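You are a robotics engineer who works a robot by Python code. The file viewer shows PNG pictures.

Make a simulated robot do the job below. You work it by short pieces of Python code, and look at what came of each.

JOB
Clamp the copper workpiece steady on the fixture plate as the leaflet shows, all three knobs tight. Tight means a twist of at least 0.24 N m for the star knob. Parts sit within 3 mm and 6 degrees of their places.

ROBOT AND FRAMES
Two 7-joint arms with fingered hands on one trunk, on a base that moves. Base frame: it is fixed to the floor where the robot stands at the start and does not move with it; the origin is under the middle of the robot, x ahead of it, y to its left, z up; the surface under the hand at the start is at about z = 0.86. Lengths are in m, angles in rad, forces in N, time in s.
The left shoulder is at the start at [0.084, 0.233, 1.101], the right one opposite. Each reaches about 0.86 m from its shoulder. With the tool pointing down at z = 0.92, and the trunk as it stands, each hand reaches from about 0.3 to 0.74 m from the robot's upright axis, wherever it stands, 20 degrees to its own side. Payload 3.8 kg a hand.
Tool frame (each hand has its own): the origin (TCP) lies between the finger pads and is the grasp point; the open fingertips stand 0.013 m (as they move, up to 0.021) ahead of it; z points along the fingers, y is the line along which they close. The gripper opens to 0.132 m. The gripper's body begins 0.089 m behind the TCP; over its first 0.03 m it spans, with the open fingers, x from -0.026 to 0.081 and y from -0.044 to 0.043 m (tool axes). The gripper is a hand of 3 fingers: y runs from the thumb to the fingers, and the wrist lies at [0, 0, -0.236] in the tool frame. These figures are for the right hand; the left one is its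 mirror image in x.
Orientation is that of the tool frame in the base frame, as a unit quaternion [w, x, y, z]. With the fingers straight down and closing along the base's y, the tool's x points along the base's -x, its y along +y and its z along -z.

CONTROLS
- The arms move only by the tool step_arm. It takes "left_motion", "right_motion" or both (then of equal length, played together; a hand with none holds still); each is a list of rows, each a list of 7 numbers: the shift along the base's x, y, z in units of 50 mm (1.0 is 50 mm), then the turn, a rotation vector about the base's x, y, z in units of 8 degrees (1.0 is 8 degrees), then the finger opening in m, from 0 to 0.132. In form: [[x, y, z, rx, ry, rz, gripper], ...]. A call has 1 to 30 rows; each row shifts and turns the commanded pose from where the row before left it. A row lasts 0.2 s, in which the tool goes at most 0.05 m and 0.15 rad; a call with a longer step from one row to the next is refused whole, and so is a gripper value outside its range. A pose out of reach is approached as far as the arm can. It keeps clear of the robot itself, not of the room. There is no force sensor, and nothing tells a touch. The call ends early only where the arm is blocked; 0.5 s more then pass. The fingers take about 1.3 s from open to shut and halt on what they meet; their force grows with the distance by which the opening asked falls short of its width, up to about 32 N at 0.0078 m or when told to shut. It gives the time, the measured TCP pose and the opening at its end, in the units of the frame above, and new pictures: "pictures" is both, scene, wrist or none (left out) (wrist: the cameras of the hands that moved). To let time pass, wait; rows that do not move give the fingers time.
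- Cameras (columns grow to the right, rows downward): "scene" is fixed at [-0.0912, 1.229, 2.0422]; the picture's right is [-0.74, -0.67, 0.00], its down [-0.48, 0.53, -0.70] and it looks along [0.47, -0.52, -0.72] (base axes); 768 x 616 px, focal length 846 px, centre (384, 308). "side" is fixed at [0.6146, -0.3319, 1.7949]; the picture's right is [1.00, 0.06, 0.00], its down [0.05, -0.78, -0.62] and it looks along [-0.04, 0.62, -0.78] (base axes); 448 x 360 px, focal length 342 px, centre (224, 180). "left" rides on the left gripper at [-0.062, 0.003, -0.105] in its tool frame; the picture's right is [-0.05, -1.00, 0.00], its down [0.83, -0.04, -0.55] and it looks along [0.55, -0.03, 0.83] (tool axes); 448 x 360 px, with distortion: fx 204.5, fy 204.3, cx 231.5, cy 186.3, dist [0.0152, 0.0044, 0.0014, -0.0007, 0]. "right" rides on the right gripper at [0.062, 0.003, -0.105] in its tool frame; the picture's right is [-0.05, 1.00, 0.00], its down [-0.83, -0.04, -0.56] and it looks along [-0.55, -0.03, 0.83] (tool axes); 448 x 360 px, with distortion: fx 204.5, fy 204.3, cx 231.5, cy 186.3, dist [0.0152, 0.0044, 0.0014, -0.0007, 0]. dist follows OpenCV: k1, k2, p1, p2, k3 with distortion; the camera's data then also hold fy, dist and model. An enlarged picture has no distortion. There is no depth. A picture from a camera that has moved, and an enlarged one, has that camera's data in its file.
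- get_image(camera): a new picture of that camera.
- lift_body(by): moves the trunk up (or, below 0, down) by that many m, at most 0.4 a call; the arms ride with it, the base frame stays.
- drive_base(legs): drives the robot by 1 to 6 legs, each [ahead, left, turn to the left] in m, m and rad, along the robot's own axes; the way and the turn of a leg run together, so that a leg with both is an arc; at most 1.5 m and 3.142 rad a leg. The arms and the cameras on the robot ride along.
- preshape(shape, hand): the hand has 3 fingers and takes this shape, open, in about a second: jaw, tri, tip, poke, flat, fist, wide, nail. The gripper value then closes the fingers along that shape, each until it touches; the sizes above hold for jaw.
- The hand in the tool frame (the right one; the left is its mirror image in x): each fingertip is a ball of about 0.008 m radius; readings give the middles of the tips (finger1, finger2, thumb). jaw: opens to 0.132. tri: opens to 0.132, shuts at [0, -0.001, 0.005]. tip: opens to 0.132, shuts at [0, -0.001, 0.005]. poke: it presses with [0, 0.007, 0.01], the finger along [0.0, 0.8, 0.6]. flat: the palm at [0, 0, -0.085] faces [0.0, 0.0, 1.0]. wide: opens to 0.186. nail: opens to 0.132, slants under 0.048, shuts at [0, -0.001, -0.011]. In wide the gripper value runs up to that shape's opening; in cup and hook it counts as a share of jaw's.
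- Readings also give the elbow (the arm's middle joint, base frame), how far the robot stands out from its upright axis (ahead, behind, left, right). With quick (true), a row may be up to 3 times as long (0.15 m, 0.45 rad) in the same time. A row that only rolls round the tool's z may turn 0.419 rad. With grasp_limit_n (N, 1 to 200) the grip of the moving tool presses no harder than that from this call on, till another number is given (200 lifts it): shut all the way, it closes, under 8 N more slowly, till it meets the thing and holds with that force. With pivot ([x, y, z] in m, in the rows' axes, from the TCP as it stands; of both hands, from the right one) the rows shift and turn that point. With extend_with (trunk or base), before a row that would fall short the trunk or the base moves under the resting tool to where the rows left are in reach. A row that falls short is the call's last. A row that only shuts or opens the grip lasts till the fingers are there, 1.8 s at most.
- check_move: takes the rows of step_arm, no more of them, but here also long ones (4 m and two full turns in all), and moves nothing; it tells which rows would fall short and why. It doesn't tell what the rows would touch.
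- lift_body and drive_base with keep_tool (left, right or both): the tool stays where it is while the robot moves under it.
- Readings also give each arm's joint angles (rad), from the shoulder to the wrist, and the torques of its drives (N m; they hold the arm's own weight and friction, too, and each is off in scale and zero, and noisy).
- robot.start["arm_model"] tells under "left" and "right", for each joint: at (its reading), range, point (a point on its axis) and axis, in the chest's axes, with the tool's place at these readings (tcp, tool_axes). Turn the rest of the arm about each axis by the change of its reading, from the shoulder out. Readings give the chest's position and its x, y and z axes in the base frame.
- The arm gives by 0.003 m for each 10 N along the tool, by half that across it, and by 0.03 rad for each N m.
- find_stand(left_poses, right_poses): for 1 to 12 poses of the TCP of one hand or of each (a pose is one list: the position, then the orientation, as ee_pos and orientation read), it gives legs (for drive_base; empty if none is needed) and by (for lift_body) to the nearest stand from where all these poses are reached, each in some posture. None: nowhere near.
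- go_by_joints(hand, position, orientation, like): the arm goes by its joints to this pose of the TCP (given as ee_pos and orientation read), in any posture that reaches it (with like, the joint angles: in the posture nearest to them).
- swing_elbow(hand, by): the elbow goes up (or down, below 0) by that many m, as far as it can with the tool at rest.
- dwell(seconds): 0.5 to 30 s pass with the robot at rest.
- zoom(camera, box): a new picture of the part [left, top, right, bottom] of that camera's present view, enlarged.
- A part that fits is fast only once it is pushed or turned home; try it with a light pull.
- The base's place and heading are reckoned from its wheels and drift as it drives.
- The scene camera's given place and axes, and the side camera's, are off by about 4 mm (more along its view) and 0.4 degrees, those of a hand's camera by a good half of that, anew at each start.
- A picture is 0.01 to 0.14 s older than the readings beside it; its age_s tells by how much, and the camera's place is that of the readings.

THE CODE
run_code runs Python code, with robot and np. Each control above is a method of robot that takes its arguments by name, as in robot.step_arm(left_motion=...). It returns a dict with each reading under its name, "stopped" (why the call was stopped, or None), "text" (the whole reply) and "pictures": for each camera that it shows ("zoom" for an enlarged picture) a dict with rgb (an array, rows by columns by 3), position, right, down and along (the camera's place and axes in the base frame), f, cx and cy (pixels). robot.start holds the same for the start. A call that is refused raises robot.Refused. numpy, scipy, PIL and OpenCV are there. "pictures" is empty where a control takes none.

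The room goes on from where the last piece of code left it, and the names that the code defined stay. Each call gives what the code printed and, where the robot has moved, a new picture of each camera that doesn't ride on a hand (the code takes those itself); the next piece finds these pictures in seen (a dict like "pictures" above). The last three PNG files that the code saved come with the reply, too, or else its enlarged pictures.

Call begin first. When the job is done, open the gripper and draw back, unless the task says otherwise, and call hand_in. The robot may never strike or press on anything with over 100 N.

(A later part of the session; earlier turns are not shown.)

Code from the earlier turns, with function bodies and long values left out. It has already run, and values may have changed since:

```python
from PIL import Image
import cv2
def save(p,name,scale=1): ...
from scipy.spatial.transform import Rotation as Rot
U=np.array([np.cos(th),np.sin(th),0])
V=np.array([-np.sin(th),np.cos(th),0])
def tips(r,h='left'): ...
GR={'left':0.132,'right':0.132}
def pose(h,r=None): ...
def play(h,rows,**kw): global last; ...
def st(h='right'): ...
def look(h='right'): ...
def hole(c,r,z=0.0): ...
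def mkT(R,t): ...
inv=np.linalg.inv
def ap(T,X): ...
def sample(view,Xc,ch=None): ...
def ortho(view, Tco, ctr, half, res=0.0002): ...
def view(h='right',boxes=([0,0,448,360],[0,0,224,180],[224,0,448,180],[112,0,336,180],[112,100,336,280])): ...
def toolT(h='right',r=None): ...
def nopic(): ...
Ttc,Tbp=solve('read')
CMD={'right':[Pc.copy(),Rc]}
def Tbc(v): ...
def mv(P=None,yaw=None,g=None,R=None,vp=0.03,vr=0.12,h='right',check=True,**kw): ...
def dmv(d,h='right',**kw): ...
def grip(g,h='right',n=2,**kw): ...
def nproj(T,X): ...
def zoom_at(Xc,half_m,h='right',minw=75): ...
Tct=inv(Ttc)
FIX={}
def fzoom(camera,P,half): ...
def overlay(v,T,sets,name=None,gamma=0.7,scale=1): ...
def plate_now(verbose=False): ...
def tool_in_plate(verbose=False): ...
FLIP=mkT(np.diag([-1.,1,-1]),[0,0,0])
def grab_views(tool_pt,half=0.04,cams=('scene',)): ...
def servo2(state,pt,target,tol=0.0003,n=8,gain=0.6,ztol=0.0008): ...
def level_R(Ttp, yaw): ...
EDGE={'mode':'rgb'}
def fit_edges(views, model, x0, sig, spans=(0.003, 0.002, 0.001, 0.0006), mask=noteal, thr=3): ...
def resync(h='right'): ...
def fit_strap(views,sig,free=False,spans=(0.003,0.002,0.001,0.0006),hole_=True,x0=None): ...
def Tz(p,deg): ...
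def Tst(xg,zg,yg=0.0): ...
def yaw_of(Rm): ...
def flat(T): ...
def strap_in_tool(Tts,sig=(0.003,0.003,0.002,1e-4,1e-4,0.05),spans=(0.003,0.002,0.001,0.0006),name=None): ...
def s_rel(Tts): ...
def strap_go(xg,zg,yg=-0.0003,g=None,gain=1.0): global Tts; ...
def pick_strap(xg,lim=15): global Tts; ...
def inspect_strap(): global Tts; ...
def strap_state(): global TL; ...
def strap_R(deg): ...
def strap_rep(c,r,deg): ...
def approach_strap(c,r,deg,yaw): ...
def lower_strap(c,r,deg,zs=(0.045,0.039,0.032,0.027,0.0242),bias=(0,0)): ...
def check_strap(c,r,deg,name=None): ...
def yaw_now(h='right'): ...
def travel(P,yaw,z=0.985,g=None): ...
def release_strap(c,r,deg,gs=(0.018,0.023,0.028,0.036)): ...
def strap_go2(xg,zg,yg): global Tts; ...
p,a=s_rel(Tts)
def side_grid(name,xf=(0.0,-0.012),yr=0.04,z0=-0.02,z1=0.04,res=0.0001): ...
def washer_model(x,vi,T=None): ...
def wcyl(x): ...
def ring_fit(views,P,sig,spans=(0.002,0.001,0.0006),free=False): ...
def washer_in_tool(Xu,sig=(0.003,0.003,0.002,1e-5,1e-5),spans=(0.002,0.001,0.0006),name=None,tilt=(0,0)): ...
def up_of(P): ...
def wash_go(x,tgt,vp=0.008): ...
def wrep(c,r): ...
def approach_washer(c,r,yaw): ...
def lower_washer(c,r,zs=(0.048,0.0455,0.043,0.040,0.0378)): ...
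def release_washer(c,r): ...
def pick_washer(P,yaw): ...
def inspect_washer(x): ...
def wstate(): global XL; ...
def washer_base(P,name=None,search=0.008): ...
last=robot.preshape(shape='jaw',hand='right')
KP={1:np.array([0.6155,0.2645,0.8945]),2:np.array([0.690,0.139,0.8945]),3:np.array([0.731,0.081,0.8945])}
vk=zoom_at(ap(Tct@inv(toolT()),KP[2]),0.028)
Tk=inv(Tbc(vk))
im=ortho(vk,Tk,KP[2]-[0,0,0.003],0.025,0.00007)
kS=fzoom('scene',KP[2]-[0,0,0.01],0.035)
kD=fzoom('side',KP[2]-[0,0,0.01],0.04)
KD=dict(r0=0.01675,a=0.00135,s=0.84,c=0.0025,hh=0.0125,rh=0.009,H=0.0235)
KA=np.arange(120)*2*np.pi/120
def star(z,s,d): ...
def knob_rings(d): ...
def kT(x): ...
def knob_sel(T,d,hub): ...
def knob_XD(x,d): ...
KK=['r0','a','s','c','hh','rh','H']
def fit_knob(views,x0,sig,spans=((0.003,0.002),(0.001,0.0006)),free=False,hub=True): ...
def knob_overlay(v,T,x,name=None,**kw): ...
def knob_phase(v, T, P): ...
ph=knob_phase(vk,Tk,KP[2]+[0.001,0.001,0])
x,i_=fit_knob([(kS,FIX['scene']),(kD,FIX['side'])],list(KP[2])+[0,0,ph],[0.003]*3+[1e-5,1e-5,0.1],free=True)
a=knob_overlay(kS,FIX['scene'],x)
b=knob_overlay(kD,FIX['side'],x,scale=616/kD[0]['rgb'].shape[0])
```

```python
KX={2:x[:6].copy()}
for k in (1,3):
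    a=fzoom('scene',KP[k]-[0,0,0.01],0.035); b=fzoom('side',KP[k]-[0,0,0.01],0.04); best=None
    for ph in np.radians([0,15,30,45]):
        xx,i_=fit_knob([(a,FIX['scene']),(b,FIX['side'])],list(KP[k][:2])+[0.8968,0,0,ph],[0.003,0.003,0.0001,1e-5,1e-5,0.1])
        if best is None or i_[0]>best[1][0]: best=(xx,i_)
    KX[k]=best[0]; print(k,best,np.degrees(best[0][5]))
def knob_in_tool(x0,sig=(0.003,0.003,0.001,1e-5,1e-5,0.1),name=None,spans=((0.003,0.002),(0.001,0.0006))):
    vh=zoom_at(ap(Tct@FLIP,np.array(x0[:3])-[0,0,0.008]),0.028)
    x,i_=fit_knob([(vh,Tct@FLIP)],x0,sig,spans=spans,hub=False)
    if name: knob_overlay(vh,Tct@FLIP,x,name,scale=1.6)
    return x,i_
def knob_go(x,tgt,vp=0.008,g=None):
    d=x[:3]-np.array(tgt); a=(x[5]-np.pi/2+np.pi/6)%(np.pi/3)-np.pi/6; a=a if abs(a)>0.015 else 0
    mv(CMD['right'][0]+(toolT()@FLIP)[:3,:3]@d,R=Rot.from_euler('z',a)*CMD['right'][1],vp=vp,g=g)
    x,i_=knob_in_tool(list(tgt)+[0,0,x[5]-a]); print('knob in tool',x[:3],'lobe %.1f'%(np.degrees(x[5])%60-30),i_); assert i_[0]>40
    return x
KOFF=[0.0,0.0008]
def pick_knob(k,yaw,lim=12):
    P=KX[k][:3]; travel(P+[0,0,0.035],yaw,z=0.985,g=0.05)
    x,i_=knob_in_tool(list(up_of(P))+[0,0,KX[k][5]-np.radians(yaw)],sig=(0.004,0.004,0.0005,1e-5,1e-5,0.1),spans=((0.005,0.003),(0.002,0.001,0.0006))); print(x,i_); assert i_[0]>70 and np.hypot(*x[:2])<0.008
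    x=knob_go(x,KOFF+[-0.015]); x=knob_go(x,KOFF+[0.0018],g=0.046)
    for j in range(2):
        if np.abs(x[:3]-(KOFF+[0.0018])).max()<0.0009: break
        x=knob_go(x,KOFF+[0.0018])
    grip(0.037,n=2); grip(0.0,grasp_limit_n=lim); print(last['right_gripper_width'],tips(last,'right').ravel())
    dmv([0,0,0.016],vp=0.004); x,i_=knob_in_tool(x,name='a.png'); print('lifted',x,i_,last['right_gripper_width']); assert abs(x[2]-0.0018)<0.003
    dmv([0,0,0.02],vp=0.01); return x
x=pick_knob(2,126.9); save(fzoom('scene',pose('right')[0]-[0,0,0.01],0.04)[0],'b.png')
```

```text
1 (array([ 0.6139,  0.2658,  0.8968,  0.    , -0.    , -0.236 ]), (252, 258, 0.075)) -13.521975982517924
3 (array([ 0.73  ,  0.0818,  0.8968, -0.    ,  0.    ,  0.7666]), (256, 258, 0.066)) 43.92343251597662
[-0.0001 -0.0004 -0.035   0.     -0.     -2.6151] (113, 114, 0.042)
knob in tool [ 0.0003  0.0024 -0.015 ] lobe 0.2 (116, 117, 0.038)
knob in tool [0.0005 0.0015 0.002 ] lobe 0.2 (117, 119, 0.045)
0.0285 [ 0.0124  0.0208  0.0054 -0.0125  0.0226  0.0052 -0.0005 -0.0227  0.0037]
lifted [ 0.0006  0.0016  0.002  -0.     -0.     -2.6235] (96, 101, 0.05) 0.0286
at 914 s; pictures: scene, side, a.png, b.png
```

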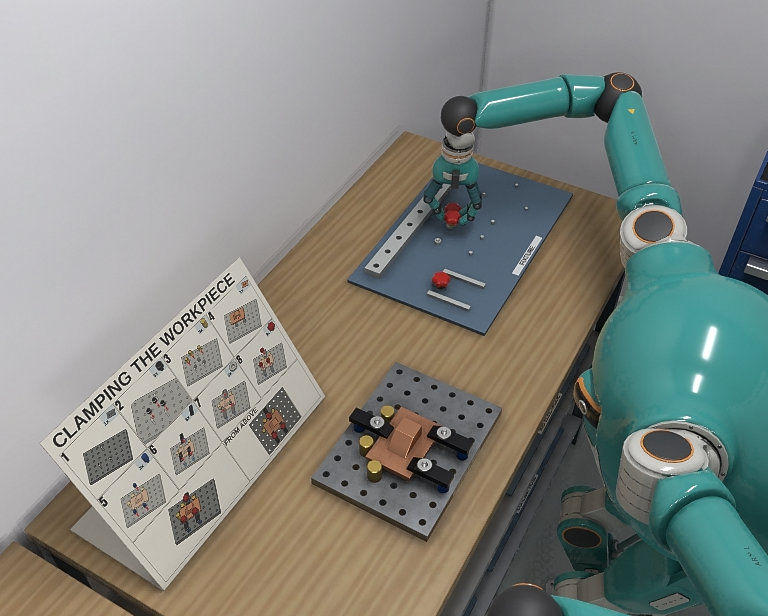

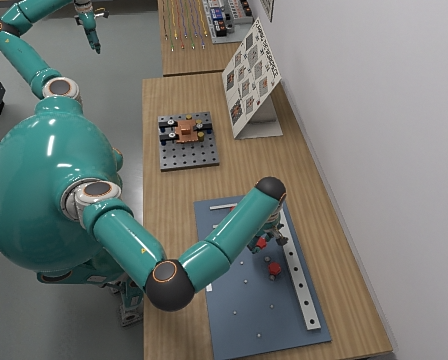

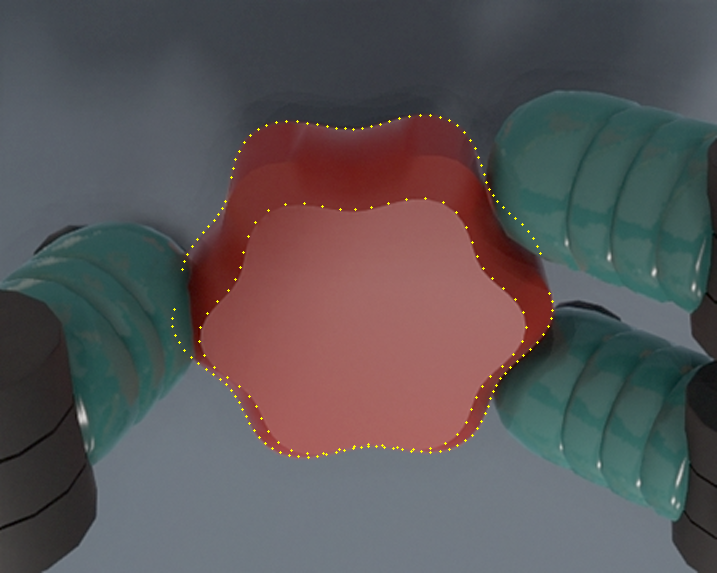

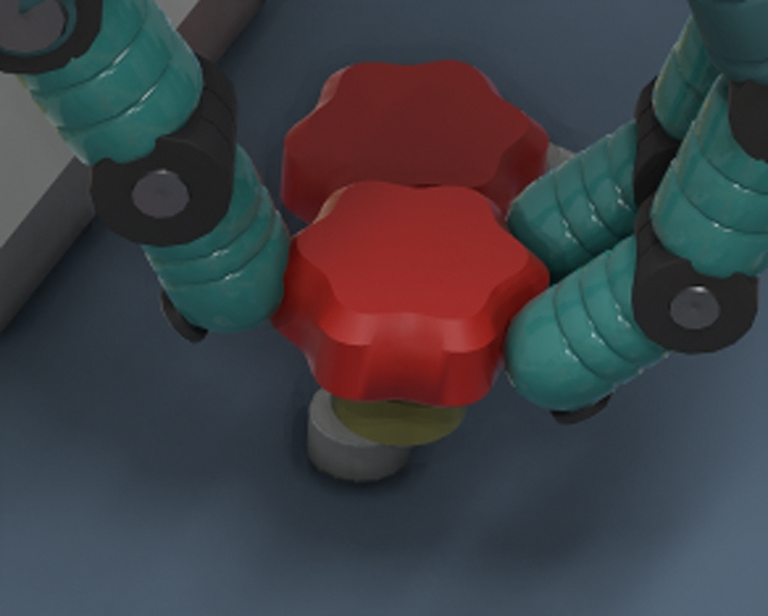

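```python
def inspect_knob(x):
    travel((0.46,0.54,0.995),120,z=0.995)
    vs=grab_views(ap(FLIP,x[:3]-[0,0,0.012]),half=0.04); mv(yaw=30); mv(yaw=-55); vs+=grab_views(ap(FLIP,x[:3]-[0,0,0.012]),half=0.04)
    vh=zoom_at(ap(Tct@FLIP,x[:3]-[0,0,0.008]),0.028)
    xn,i_=fit_knob([(vh,Tct@FLIP)]+vs,x,[0.002]*3+[0.03,0.03,0.05],spans=((0.002,0.0015),(0.001,0.0006))); print('knob in hand',xn,i_)
    Image.fromarray(np.hstack([knob_overlay(v,T,xn)[120:500,150:620] for v,T in vs])).save('c.png')
    return xn
def kstate():
    global XL
    XL,i_=knob_in_tool(XK,sig=(0.001,0.002,0.0003,1e-5,1e-5,0.05),spans=((0.0015,0.001),(0.0006,)))
    return tool_in_plate()@FLIP@kT(XL)
KH=0.0258
def krep(c,r):
    Tp=kstate(); e=(ap(Tp,[0,0,-KH])-hole(c,r))*1000; print('hub bottom',e.round(2),'tilt',Tp[:2,2].round(3),'slip',(XL-XK).round(4),last['right_gripper_width'],'tq7',last['right_joint torques'][6]); return e
def approach_knob(c,r,yaw):
    Ttp=FLIP@kT(XK); R=level_R(Ttp,yaw); Pt=ap(Tbp,hole(c,r,0.049))-R.apply(ap(Ttp,[0,0,-KH]))
    y0=yaw_now(); mv([Pt[0],Pt[1],0.995],(y0+yaw)/2); mv(R=R); resync(); mv(Pt+[0,0,0.02],R=R,vp=0.015)
    Tcp,i_=plate_now(True)
    servo2(kstate,[0,0,-KH],hole(c,r,0.058),tol=0.001,n=2,ztol=0.002)
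    return servo2(kstate,[0,0,-KH],hole(c,r,0.051),tol=0.0005,n=8,ztol=0.001,gain=0.4)
XK=inspect_knob(x); print(approach_knob(4,2,165)); st(); save(look(),'a.png',1.5); save(fzoom('scene',ap(Tbp,hole(4,2,0.055)),0.04)[0],'b.png')
```

```text
knob in hand [ 0.0007  0.0017  0.0021 -0.005  -0.0014 -2.6174] (267, 277, 0.132)
holes 23 rms mrad 0.181 r 0.00583
  err mm [  0.02   0.7  -10.1 ] tilt [-0.003 -0.   ]
  err mm [ 0.21  0.59 -0.05] tilt [-0.003 -0.   ]
  err mm [ 0.21  0.58 -7.05] tilt [-0.003 -0.   ]
  err mm [-0.24  0.31  0.47] tilt [-0.003  0.001]
True
right [0.4659 0.6196 0.954 ] yaw 165.1 zaxis [ 0.0034 -0.0045 -1.    ] w 0.0274 q [ 2.22  0.43 -1.31  1.27  1.76 -1.65 -2.58] elbow [0.5272, 0.3285, 1.1635]
at 935 s; pictures: scene, side, c.png, a.png, b.png
```

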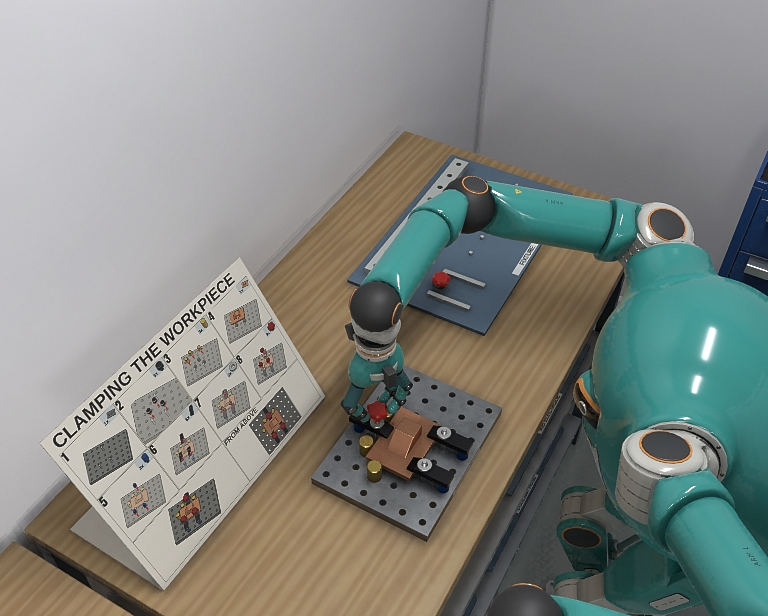

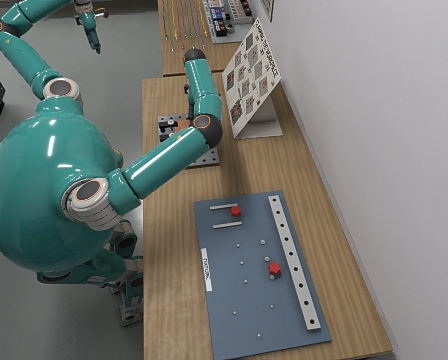

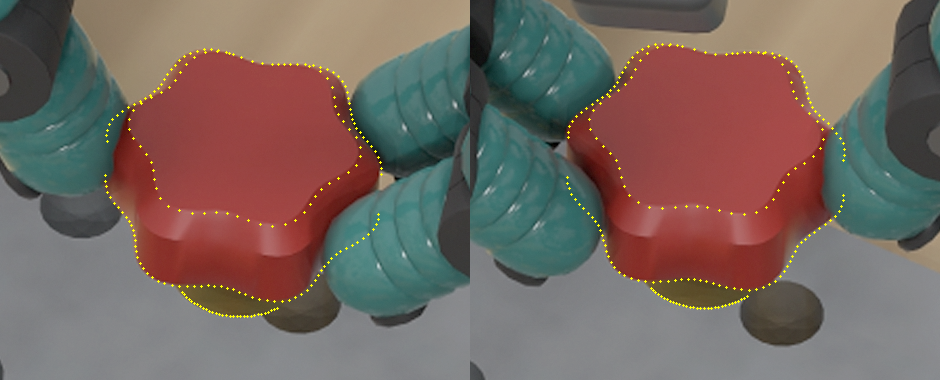

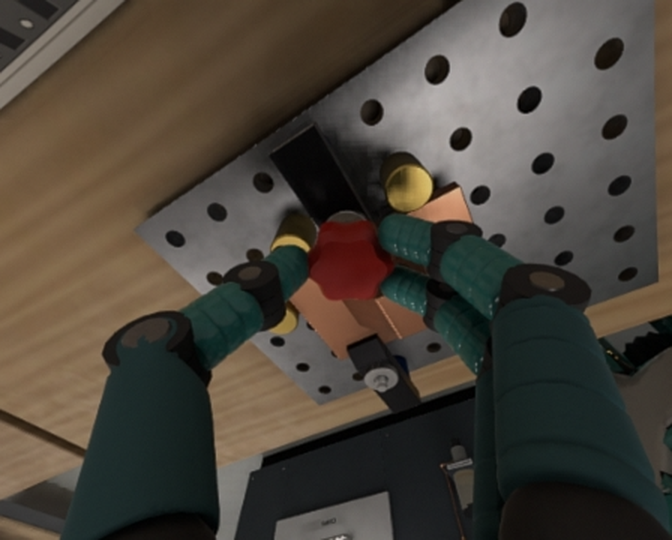

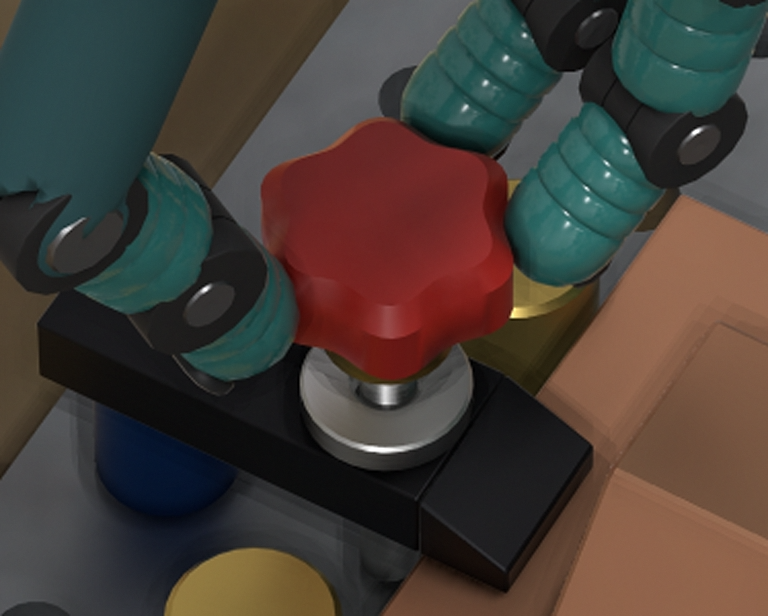

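```python
e=krep(4,2); z0=e[2]; zc=e[2]
for k in range(5):
    dmv(Tbp[:3,:3]@[-e[0]*0.0003,-e[1]*0.0003,-0.0015],vp=0.002); zc-=1.5; e=krep(4,2); print('   asked',round(zc,1))
    if e[2]-zc>1.6: break
save(fzoom('scene',ap(Tbp,hole(4,2,0.055)),0.035)[0],'b.png')
```

```text
hub bottom [ 0.23 -0.31 50.5 ] tilt [-0.003  0.001] slip [ 0.0001 -0.0005 -0.0004  0.      0.     -0.0115] 0.0274 tq7 -0.06
hub bottom [ 0.81  1.08 49.66] tilt [-0.003  0.   ] slip [ 0.0001 -0.0005 -0.0004  0.      0.     -0.0124] 0.0274 tq7 -0.03
   asked 49.0
hub bottom [ 0.34 -0.13 47.72] tilt [-0.003 -0.   ] slip [ 0.0001 -0.0005 -0.0004  0.      0.     -0.011 ] 0.0274 tq7 -0.07
   asked 47.5
hub bottom [-0.16  0.47 46.51] tilt [-0.003  0.   ] slip [ 0.0001 -0.0005 -0.0005  0.      0.     -0.0123] 0.0274 tq7 -0.04
   asked 46.0
hub bottom [ 0.11 -0.08 45.78] tilt [-0.003 -0.   ] slip [-0.0001 -0.0002 -0.0002  0.      0.     -0.0116] 0.0274 tq7 -0.11
   asked 44.5
hub bottom [ 0.08 -0.05 45.73] tilt [-0.004 -0.002] slip [-0.0001 -0.0003  0.0001  0.      0.     -0.0134] 0.0274 tq7 -0.12
   asked 43.0
at 938 s; pictures: scene, side, b.png
```

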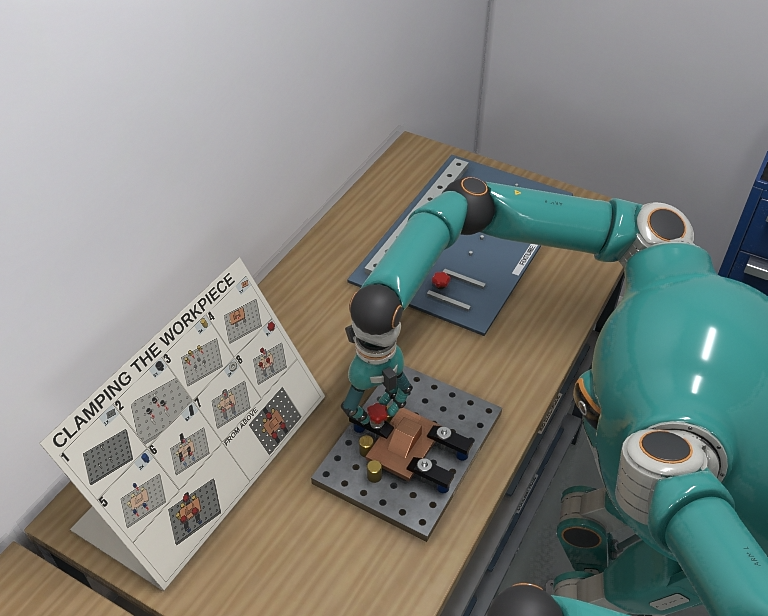

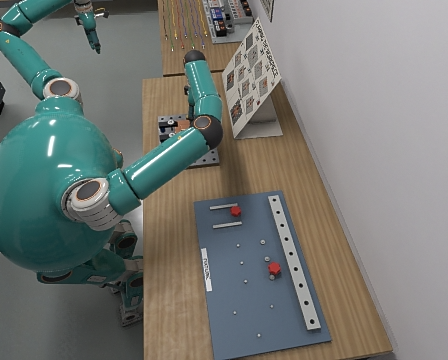

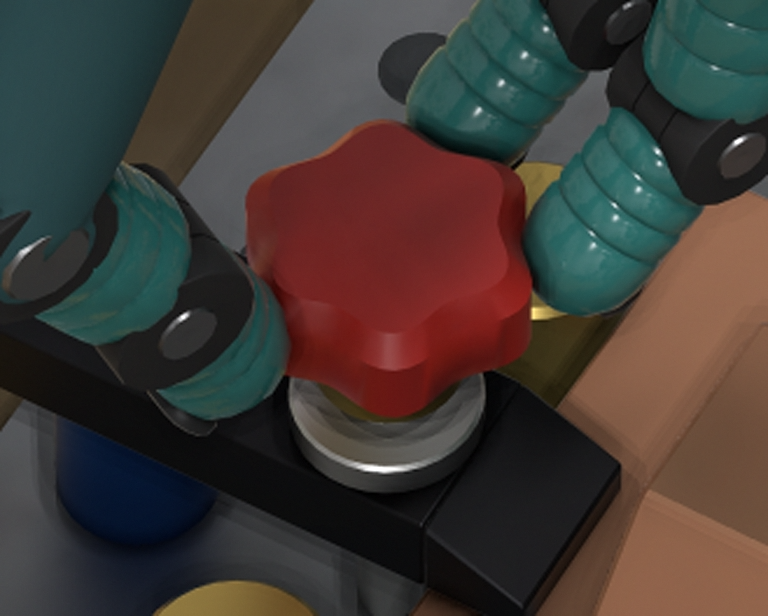

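```python
def turn(deg,off=(0,0),dz=0.0,step=8.0,shift=(0,0,0),**kw):
    # turn about the vertical through the point off (up frame) ; deg<0 is clockwise from above
    p,R=CMD['right']; n=max(1,int(np.ceil(abs(deg)/step))); o=R.apply(ap(FLIP,[off[0],off[1],0])); c=p+o; rows=[]; pp=p.copy()
    for i in range(1,n+1):
        Ri=Rot.from_euler('z',deg*i/n,degrees=True); pn=c-Ri.apply(o)+(np.array([0,0,dz])+shift)*i/n
        rows.append(list((pn-pp)/0.05)+[0,0,deg/n/8,GR['right']]); pp=pn
    play('right',rows,**kw); CMD['right']=[pp,Ri*R]
    if last['stopped']: resync(); return False
    return True
def knob_abs(c,r,z0=None,name=None):
    # knob pose in the plate frame from hand + scene camera
    Tp=kstate(); x0=list(Tp[:3,3])+[0,0,np.arctan2(Tp[1,0],Tp[0,0])]
    return x0
dmv([0,0,0.0007],vp=0.002)
for k in range(5):
    ok=turn(-60,XL[:2],dz=-0.0002); e=krep(4,2); print('   j7',last['right_joint angles'][6],tips(last,'right')[:,1])
    if not ok or abs(XL[5]-XK[5])>0.12 or np.hypot(*e[:2])>1.5: break
save(fzoom('scene',ap(Tbp,hole(4,2,0.055)),0.035)[0],'b.png'); knob_in_tool(XL,name='a.png')
```

```text
hub bottom [-0.   -0.13 45.53] tilt [-0.001 -0.003] slip [-0.     -0.0001  0.0001 -0.      0.      0.0095] 0.0275 tq7 -0.08
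   j7 -1.541 [ 0.0205  0.0217 -0.0222]
hub bottom [ 0.02 -0.04 45.16] tilt [-0.003 -0.002] slip [ 0.0003 -0.0002 -0.     -0.      0.      0.0202] 0.0277 tq7 -0.02
   j7 -0.492 [ 0.0205  0.0217 -0.0222]
hub bottom [ 0.06 -0.01 45.03] tilt [-0.002  0.003] slip [ 0.0007 -0.0002  0.0003  0.      0.      0.032 ] 0.0284 tq7 -0.11
   j7 0.531 [ 0.0198  0.0217 -0.0222]
hub bottom [-0.07  0.05 44.76] tilt [0.002 0.004] slip [ 0.0007 -0.0003 -0.0001 -0.      0.      0.0378] 0.0283 tq7 -0.1
   j7 1.548 [ 0.0198  0.0217 -0.0222]
hub bottom [-0.1   0.07 44.59] tilt [0.004 0.001] slip [ 0.0008 -0.     -0.0002 -0.      0.      0.0435] 0.0273 tq7 -0.09
   j7 2.532 [ 0.0198  0.0217 -0.0222]
at 948 s; pictures: scene, side, b.png, a.png
```

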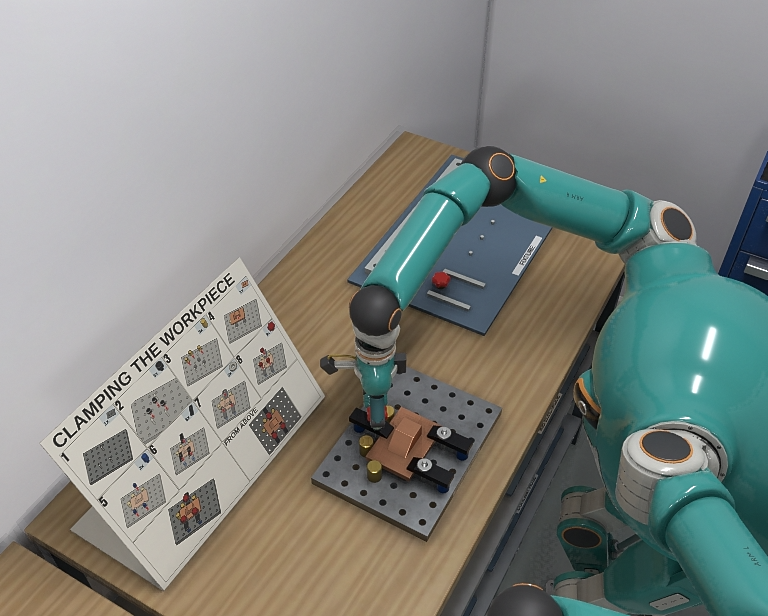

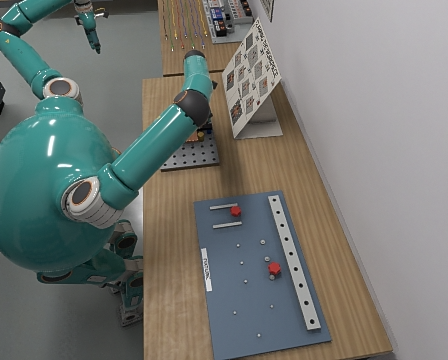

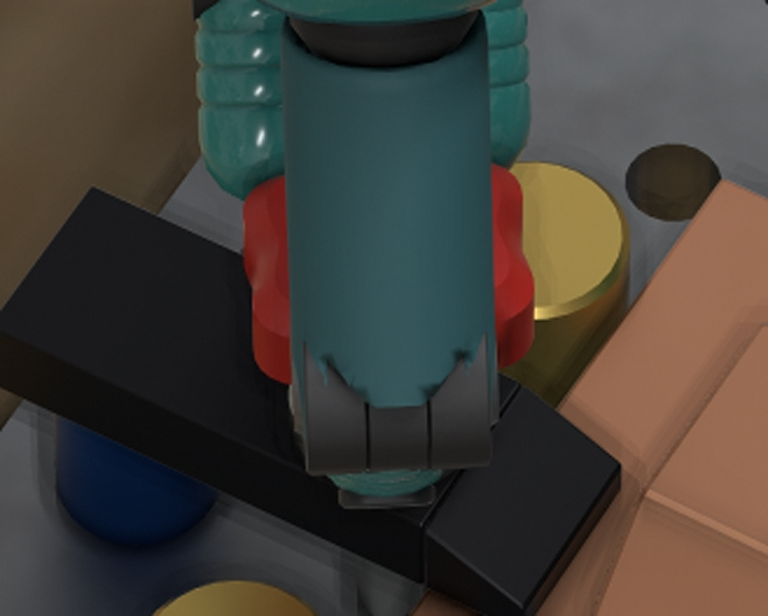

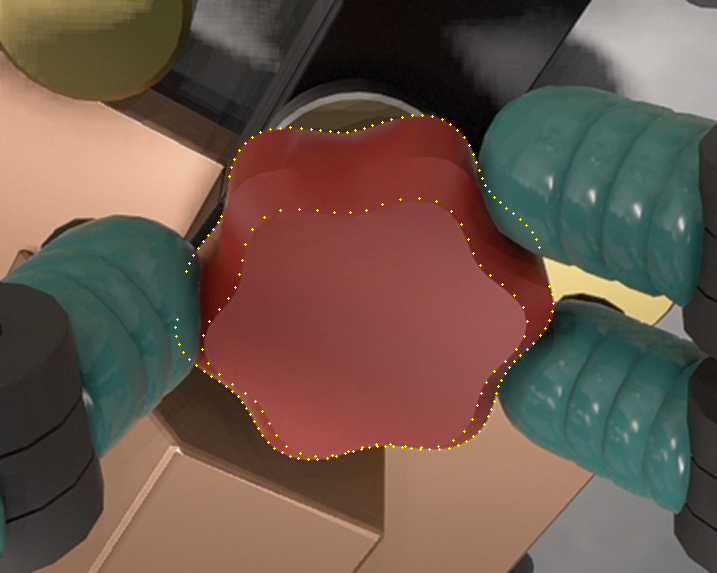

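```python
def knob_free(c,r,ztop,ph):
    # knob pose in the plate frame (hand open), and the tool's pose
    Tpt=tool_in_plate(); Tu=Tpt@FLIP; x0=np.r_[ap(inv(Tu),hole(c,r,ztop)),0,0,ph-np.arctan2(Tu[1,0],Tu[0,0])]
    rv=Rot.from_matrix(inv(Tu)[:3,:3]).apply([0,0,1]); x0[3:5]=np.cross([0,0,1],rv)[:2]
    x,i_=knob_in_tool(x0,sig=(0.0003,0.0003,0.001,1e-5,1e-5,0.15),spans=((0.002,0.0015),(0.001,0.0006)))
    Tp=Tu@kT(x); return x,Tp,i_
def regrip(c,r,ztop,ph,j7=-2.65,lim=12,top=0.0018,opened=False):
    global XK,XL
    if not opened:
        grip(0.034,n=2); grip(0.043,n=2); dmv([0,0,0.006],vp=0.003)
    resync(); mv(yaw=yaw_now())
    Tu=tool_in_plate()@FLIP; a=np.arctan2(Tu[1,0],Tu[0,0]); room=last['right_joint angles'][6]-j7
    d=(ph-np.pi/2-a)%(np.pi/3); d+=np.floor((room+0.25-d)/(np.pi/3))*np.pi/3
    turn(np.degrees(d),step=20)
    for k in range(5):
        x,Tp,i_=knob_free(c,r,ztop,ph); ztop=Tp[2,3]; ph=np.arctan2(Tp[1,0],Tp[0,0]); err=x[:3]-[0.0005,0.0008,top]; an=(x[5]-np.pi/2+np.pi/6)%(np.pi/3)-np.pi/6
        assert i_[0]>50 and np.hypot(*err[:2])<0.005,(x,i_)
        if np.hypot(*err[:2])<0.0008 and abs(err[2])<0.0012 and abs(an)<0.04: break
        if k==4: break
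        gn=1 if np.linalg.norm(err)>0.002 else 0.5
        mv(CMD['right'][0]+(toolT()@FLIP)[:3,:3]@err*gn,R=Rot.from_euler('z',an if abs(an)>0.02 else 0)*CMD['right'][1],vp=0.004)
    print('free knob: hub bottom',((ap(Tp,[0,0,-KH])-hole(c,r))*1000).round(2),'in tool',x[:3],'lobe err %.3f'%an,'j7',last['right_joint angles'][6])
    grip(0.036,n=2); grip(0.0,grasp_limit_n=lim)
    XK,i_=knob_in_tool(x,sig=(0.001,0.002,0.001,1e-5,1e-5,0.05),spans=((0.0015,0.001),(0.0006,))); XL=XK.copy()
    return ztop
def kinfo(c,r):
    Tp=kstate(); e=(ap(Tp,[0,0,-KH])-hole(c,r))*1000; ph=np.arctan2(Tp[1,0],Tp[0,0])
    print('  hub',e.round(2),'phase %.1f'%(np.degrees(ph)%60),'slip %.3f'%(XL[5]-XK[5]),'w',last['right_gripper_width'],'j7 %.2f tq %.2f'%(last['right_joint angles'][6],last['right_joint torques'][6]))
    return e,Tp[2,3],ph
def stroke(c,r,zstop,j7max=2.8):
    e,zt,ph=kinfo(c,r); s0=XL[5]
    while True:
        left=(e[2]-zstop)/1.25*360; room=np.degrees(j7max-last['right_joint angles'][6])
        d=min(left,room,100 if left>150 else 50)
        if d<12: return e,zt,ph,left<12
        ok=turn(-d,XL[:2],dz=-d/360*0.00125); e,zt,ph=kinfo(c,r)
        if not ok or XL[5]-s0>0.06: print('  resistance'); return e,zt,ph,True
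        s0=XL[5]
e,zt,ph=kinfo(4,2)
for s_ in range(2):
    zt=regrip(4,2,zt,ph); e,zt,ph,done=stroke(4,2,41.4)
    if done: break
knob_in_tool(XL,name='a.png')
```

```text
hub [-0.12  0.07 44.57] phase 5.4 slip 0.043 w 0.0273 j7 2.53 tq -0.09
free knob: hub bottom [ 0.05 -0.04 44.69] in tool [0.0001 0.0008 0.0012] lobe err -0.003 j7 -2.62
  hub [ 0.08 -0.07 44.77] phase 5.3 slip 0.001 w 0.0275 j7 -2.62 tq -0.08
  hub [ 0.01 -0.12 44.19] phase 31.1 slip 0.101 w 0.0273 j7 -0.89 tq -0.02
  resistance
at 961 s; pictures: scene, side, a.png
```

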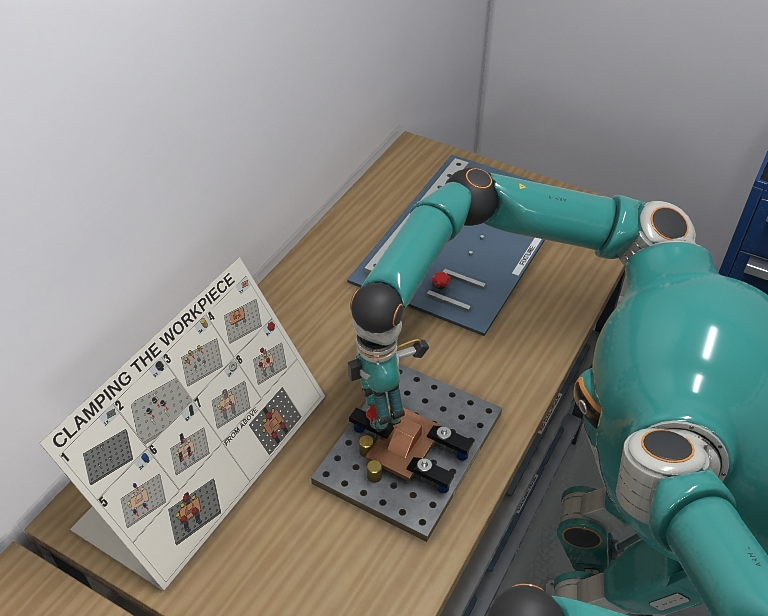

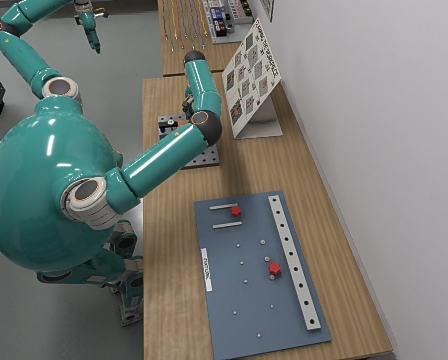

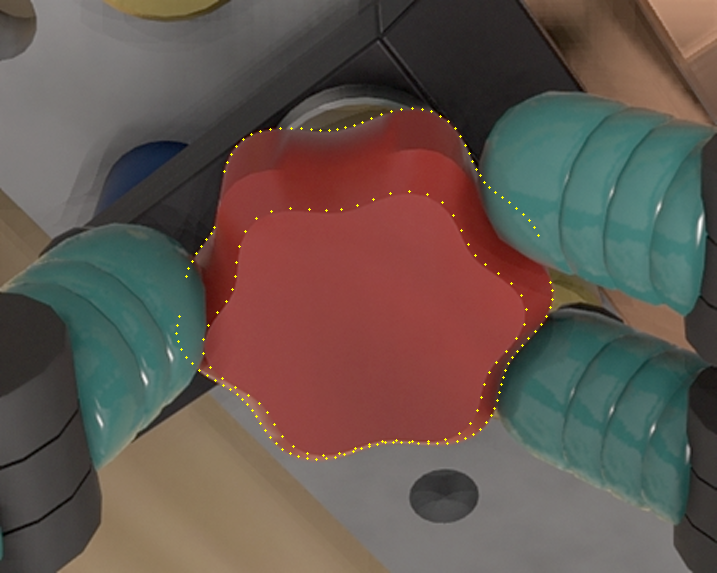

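```python
import inspect
st()
print(last.keys())
print(e,zt,ph)
nopic()
```

```text
right [0.4647 0.6177 0.9495] yaw 67.6 zaxis [-0.0011  0.0017 -1.    ] w 0.0273 q [ 2.25  0.45 -1.4   1.3   1.83 -1.57 -0.88] elbow [0.524, 0.3249, 1.1792]
dict_keys(['stopped', 'text', 'clock', 'left_ee_pos', 'left_orientation', 'left_gripper_width', 'left_shape', 'left_fingertips', 'left_joint angles', 'left_joint torques', 'left_elbow', 'right_ee_pos', 'right_orientation', 'right_gripper_width', 'right_shape', 'right_fingertips', 'right_joint angles', 'right_joint torques', 'right_elbow', "right joints allow a turn about the tool's z of", 'trunk travel left (down, up)', 'robot x, y, heading', 'stands out', 'chest position', 'chest axes', 'pictures'])
[ 0.0056 -0.1166 44.1862] 0.06998596860256229 -0.5035835659347425
at 961 s; pictures: a.png
```

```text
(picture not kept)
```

```python
def stroke(c,r,zstop,j7max=2.8,thr=0.14):
    e,zt,ph=kinfo(c,r); s0=XL[5]
    while True:
        left=(e[2]-zstop)/1.25*360; room=np.degrees(j7max-last['right_joint angles'][6])
        d=min(left,room,100 if left>150 else 50)
        if d<12: return e,zt,ph,left<12
        ok=turn(-d,XL[:2],dz=-d/360*0.00125); e,zt,ph=kinfo(c,r)
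        if not ok or XL[5]-s0>thr: print('  resistance'); return e,zt,ph,True
        s0=XL[5]
e,zt,ph,done=stroke(4,2,41.8)
print(done)
if not done:
    zt=regrip(4,2,zt,ph,lim=16)
    e,zt,ph,done=stroke(4,2,41.8)
print(e,done)
p=fzoom('scene',ap(Tbp,hole(4,2,0.045)),0.06); save(p,'a.png',1)
```

```text
hub [ 0.02 -0.12 44.18] phase 31.3 slip 0.103 w 0.0273 j7 -0.89 tq -0.02
  hub [ 0.01 -0.   43.86] phase 52.1 slip 0.116 w 0.0279 j7 0.84 tq -0.05
  hub [ 0.03  0.15 43.71] phase 13.4 slip 0.142 w 0.0279 j7 2.51 tq -0.03
  hub [ 0.07  0.06 43.65] phase 56.7 slip 0.143 w 0.0274 j7 2.77 tq -0.08
False
free knob: hub bottom [ 0.07 -0.1  43.64] in tool [0.0007 0.0011 0.0024] lobe err 0.001 j7 -2.468
  hub [ 0.01 -0.09 43.61] phase 56.8 slip 0.001 w 0.0266 j7 -2.47 tq -0.08
  hub [-0.13 -0.2  43.24] phase 18.3 slip 0.029 w 0.0266 j7 -0.73 tq -0.05
  hub [-0.02 -0.04 42.7 ] phase 38.6 slip 0.032 w 0.0264 j7 0.99 tq 0.00
  hub [ 0.01  0.02 42.58] phase 59.3 slip 0.037 w 0.0254 j7 2.65 tq -0.10
[ 0.0109  0.0227 42.579 ] False
Traceback (most recent call last):
  File "code121", line 16, in <module>
    p=fzoom('scene',ap(Tbp,hole(4,2,0.045)),0.06); save(p,'a.png',1)
                                                   ~~~~^^^^^^^^^^^^^
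  File "code1", line 5, in save
    im=Image.fromarray(p['rgb'])
                       ~^^^^^^^
TypeError: list indices must be integers or slices, not str
at 988 s; pictures: scene, side, 2917_zoom.png, 2918_zoom.png, 2919_zoom.png
```

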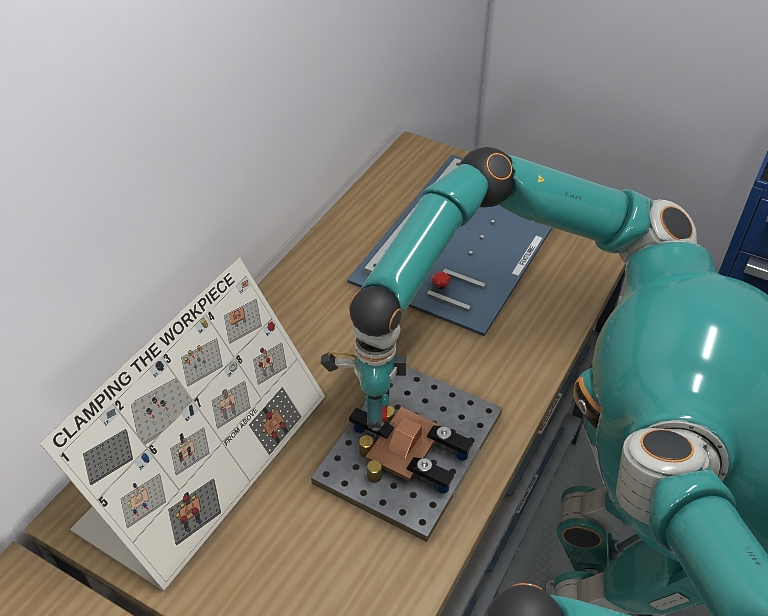

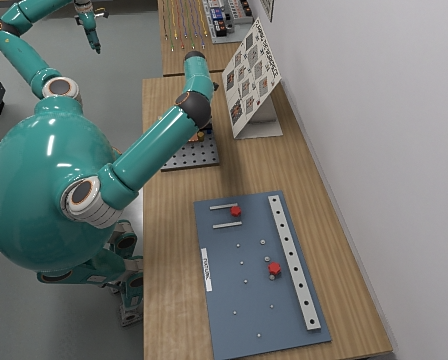

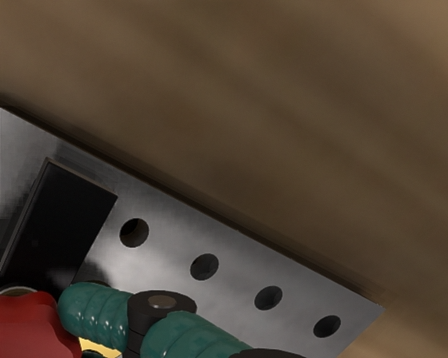

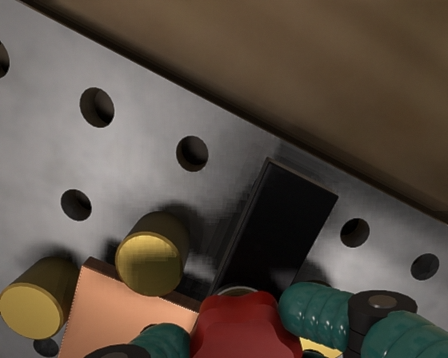

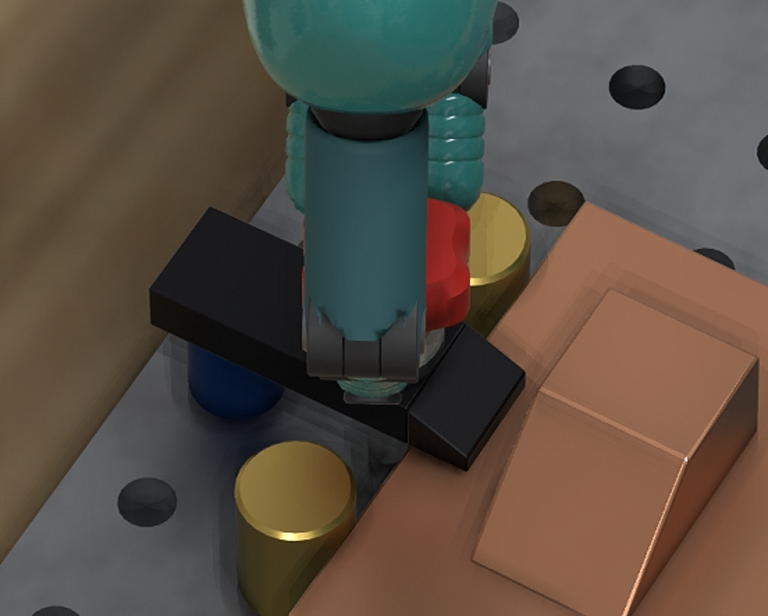

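```python
zt=regrip(4,2,zt,ph,lim=16)
e,zt,ph,done=stroke(4,2,41.6)
print(e,done)
grip(0.034,n=2); grip(0.043,n=2); dmv([0,0,0.006],vp=0.003)
x,Tp,i_=knob_free(4,2,zt,ph); KS={}; KS[(4,2)]=(Tp[2,3],np.arctan2(Tp[1,0],Tp[0,0])); print(KS,(ap(Tp,[0,0,-KH])-hole(4,2))*1000,i_)
resync(); dmv([0,0,0.04],vp=0.015)
st(); nopic()
```

```text
free knob: hub bottom [ 0.06 -0.06 42.61] in tool [0.001  0.0005 0.0023] lobe err 0.004 j7 -2.506
  hub [ 0.07 -0.1  42.65] phase 59.3 slip 0.000 w 0.0254 j7 -2.51 tq -0.07
  hub [-0.02 -0.1  42.1 ] phase 20.4 slip 0.017 w 0.0263 j7 -0.77 tq -0.11
  hub [-0.1  -0.04 42.12] phase 30.2 slip 0.013 w 0.0259 j7 0.10 tq -0.07
  hub [-0.06  0.23 41.73] phase 50.8 slip 0.024 w 0.0249 j7 1.79 tq -0.11
  hub [ 0.05  0.18 41.57] phase 14.9 slip 0.025 w 0.0249 j7 2.40 tq -0.07
[ 0.0521  0.1802 41.5739] True
{(4, 2): (np.float64(0.06739177278909797), np.float64(-1.8347738277133996))} [ 0.0221  0.1446 41.5918] (114, 114, 0.05)
right [0.4636 0.6205 0.991 ] yaw -124.6 zaxis [ 0.0018  0.0009 -1.    ] w 0.0418 q [ 2.48  0.45 -1.65  1.23  2.11 -1.47  2.37] elbow [0.4964, 0.3213, 1.2439]
at 1014 s; pictures: scene, side, a.png
```

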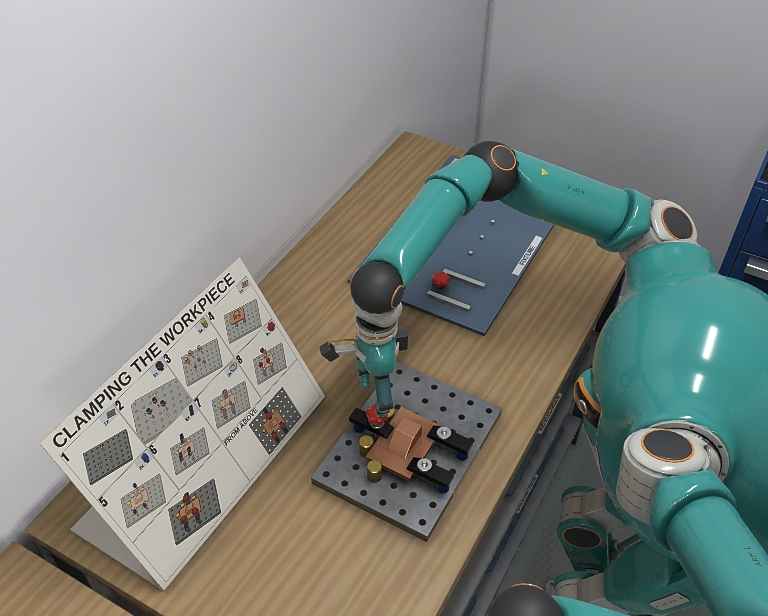

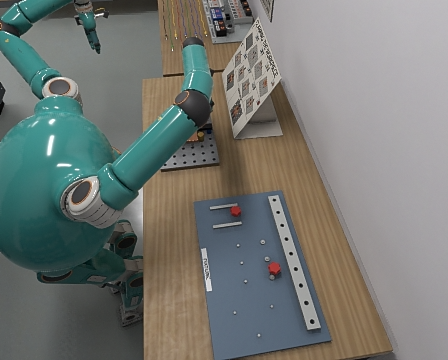

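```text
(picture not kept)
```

```python
print(KX, KOFF, KH, U, V)
mv(yaw=-30); travel(KX[1][:3]+[0,0,0.07],76.5,z=0.99,g=0.05)
st()
vv=fzoom('scene',KX[1][:3]-[0,0,0.02],0.06); save(vv[0],'a.png',1)
v=view(); print(type(v))
Image.fromarray(ortho(v,inv(Tbc(v)),[KX[1][0],KX[1][1],0.875],(0.07,0.07),0.0002)).save('b.png')
```

```text
{2: array([ 0.6889,  0.1395,  0.8968, -0.    , -0.    , -0.4029]), 1: array([ 0.6139,  0.2658,  0.8968,  0.    , -0.    , -0.236 ]), 3: array([ 0.73  ,  0.0818,  0.8968, -0.    ,  0.    ,  0.7666])} [0.0, 0.0008] 0.0258 [0.977 0.213 0.   ] [-0.213  0.977  0.   ]
right [0.6135 0.266  0.9648] yaw 76.0 zaxis [-0.0009  0.0044 -1.    ] w 0.0478 q [ 1.97  1.58 -1.24  2.04  1.87 -1.62 -1.44] elbow [0.5514, -0.0271, 1.1797]
<class 'list'>
at 1022 s; pictures: scene, side, a.png, b.png
```

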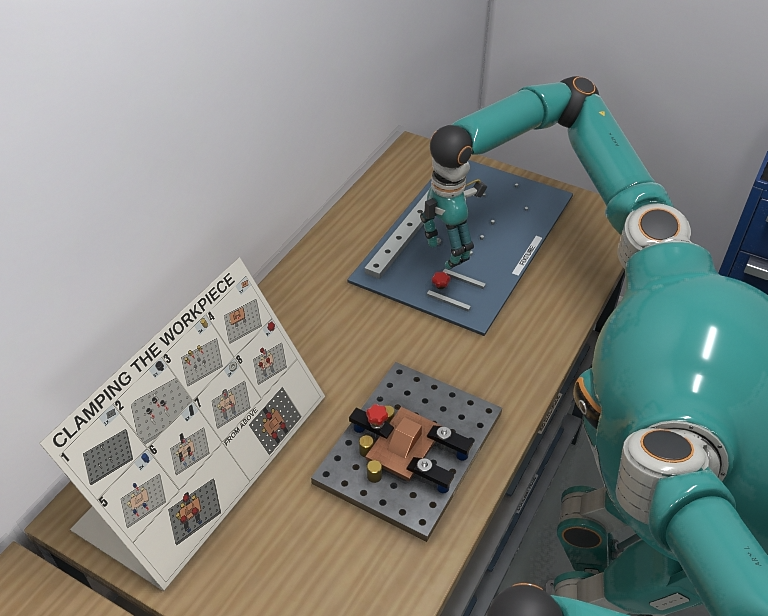

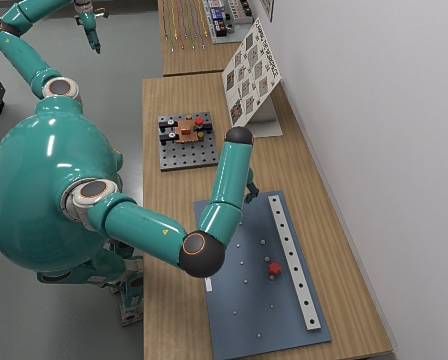

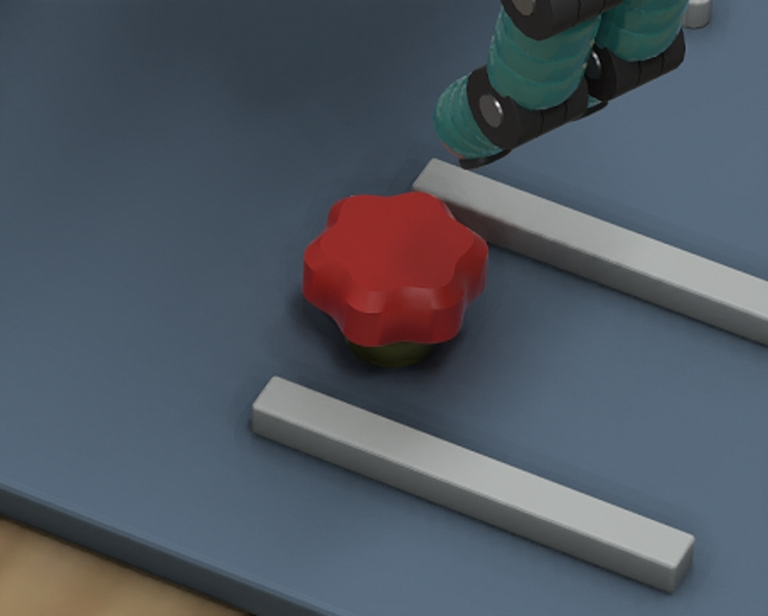

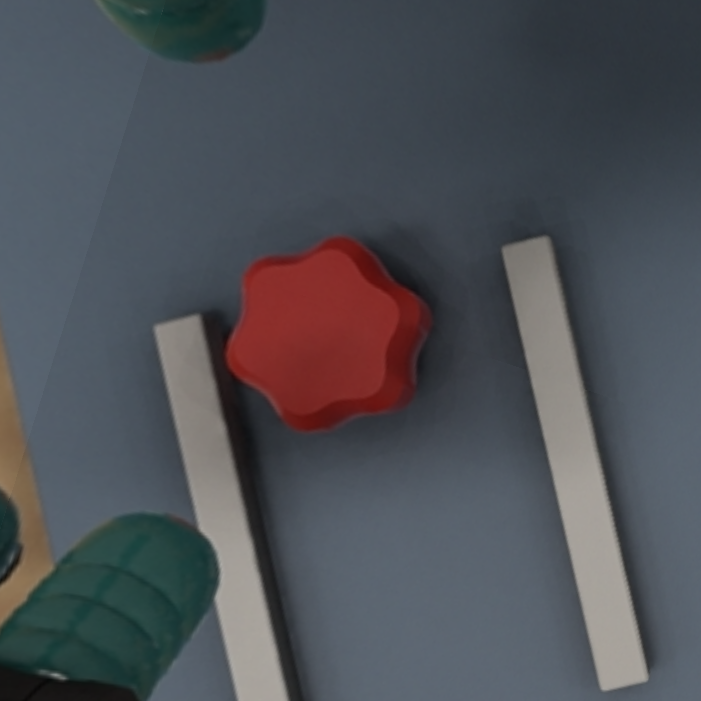

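```python
mv(yaw=-10); x=pick_knob(1,-103.5,lim=12); st()
```

```text
[ 0.0009  0.001  -0.0346  0.      0.      1.5654] (116, 116, 0.036)
knob in tool [-0.0007  0.0011 -0.0151] lobe -0.2 (116, 117, 0.034)
knob in tool [0.0004 0.0015 0.0016] lobe -0.3 (108, 113, 0.074)
0.0273 [ 0.012   0.021   0.0044 -0.0122  0.0205  0.005  -0.0003 -0.0225  0.004 ]
lifted [0.0004 0.0012 0.0019 0.     0.     1.5651] (83, 87, 0.063) 0.0275
right [0.6138 0.2671 0.9317] yaw -103.3 zaxis [ 0.0016  0.0012 -1.    ] w 0.0274 q [ 2.05  1.58 -1.46  2.06  1.83 -1.49  1.68] elbow [0.5493, -0.0268, 1.1811]
at 1036 s; pictures: scene, side, a.png
```

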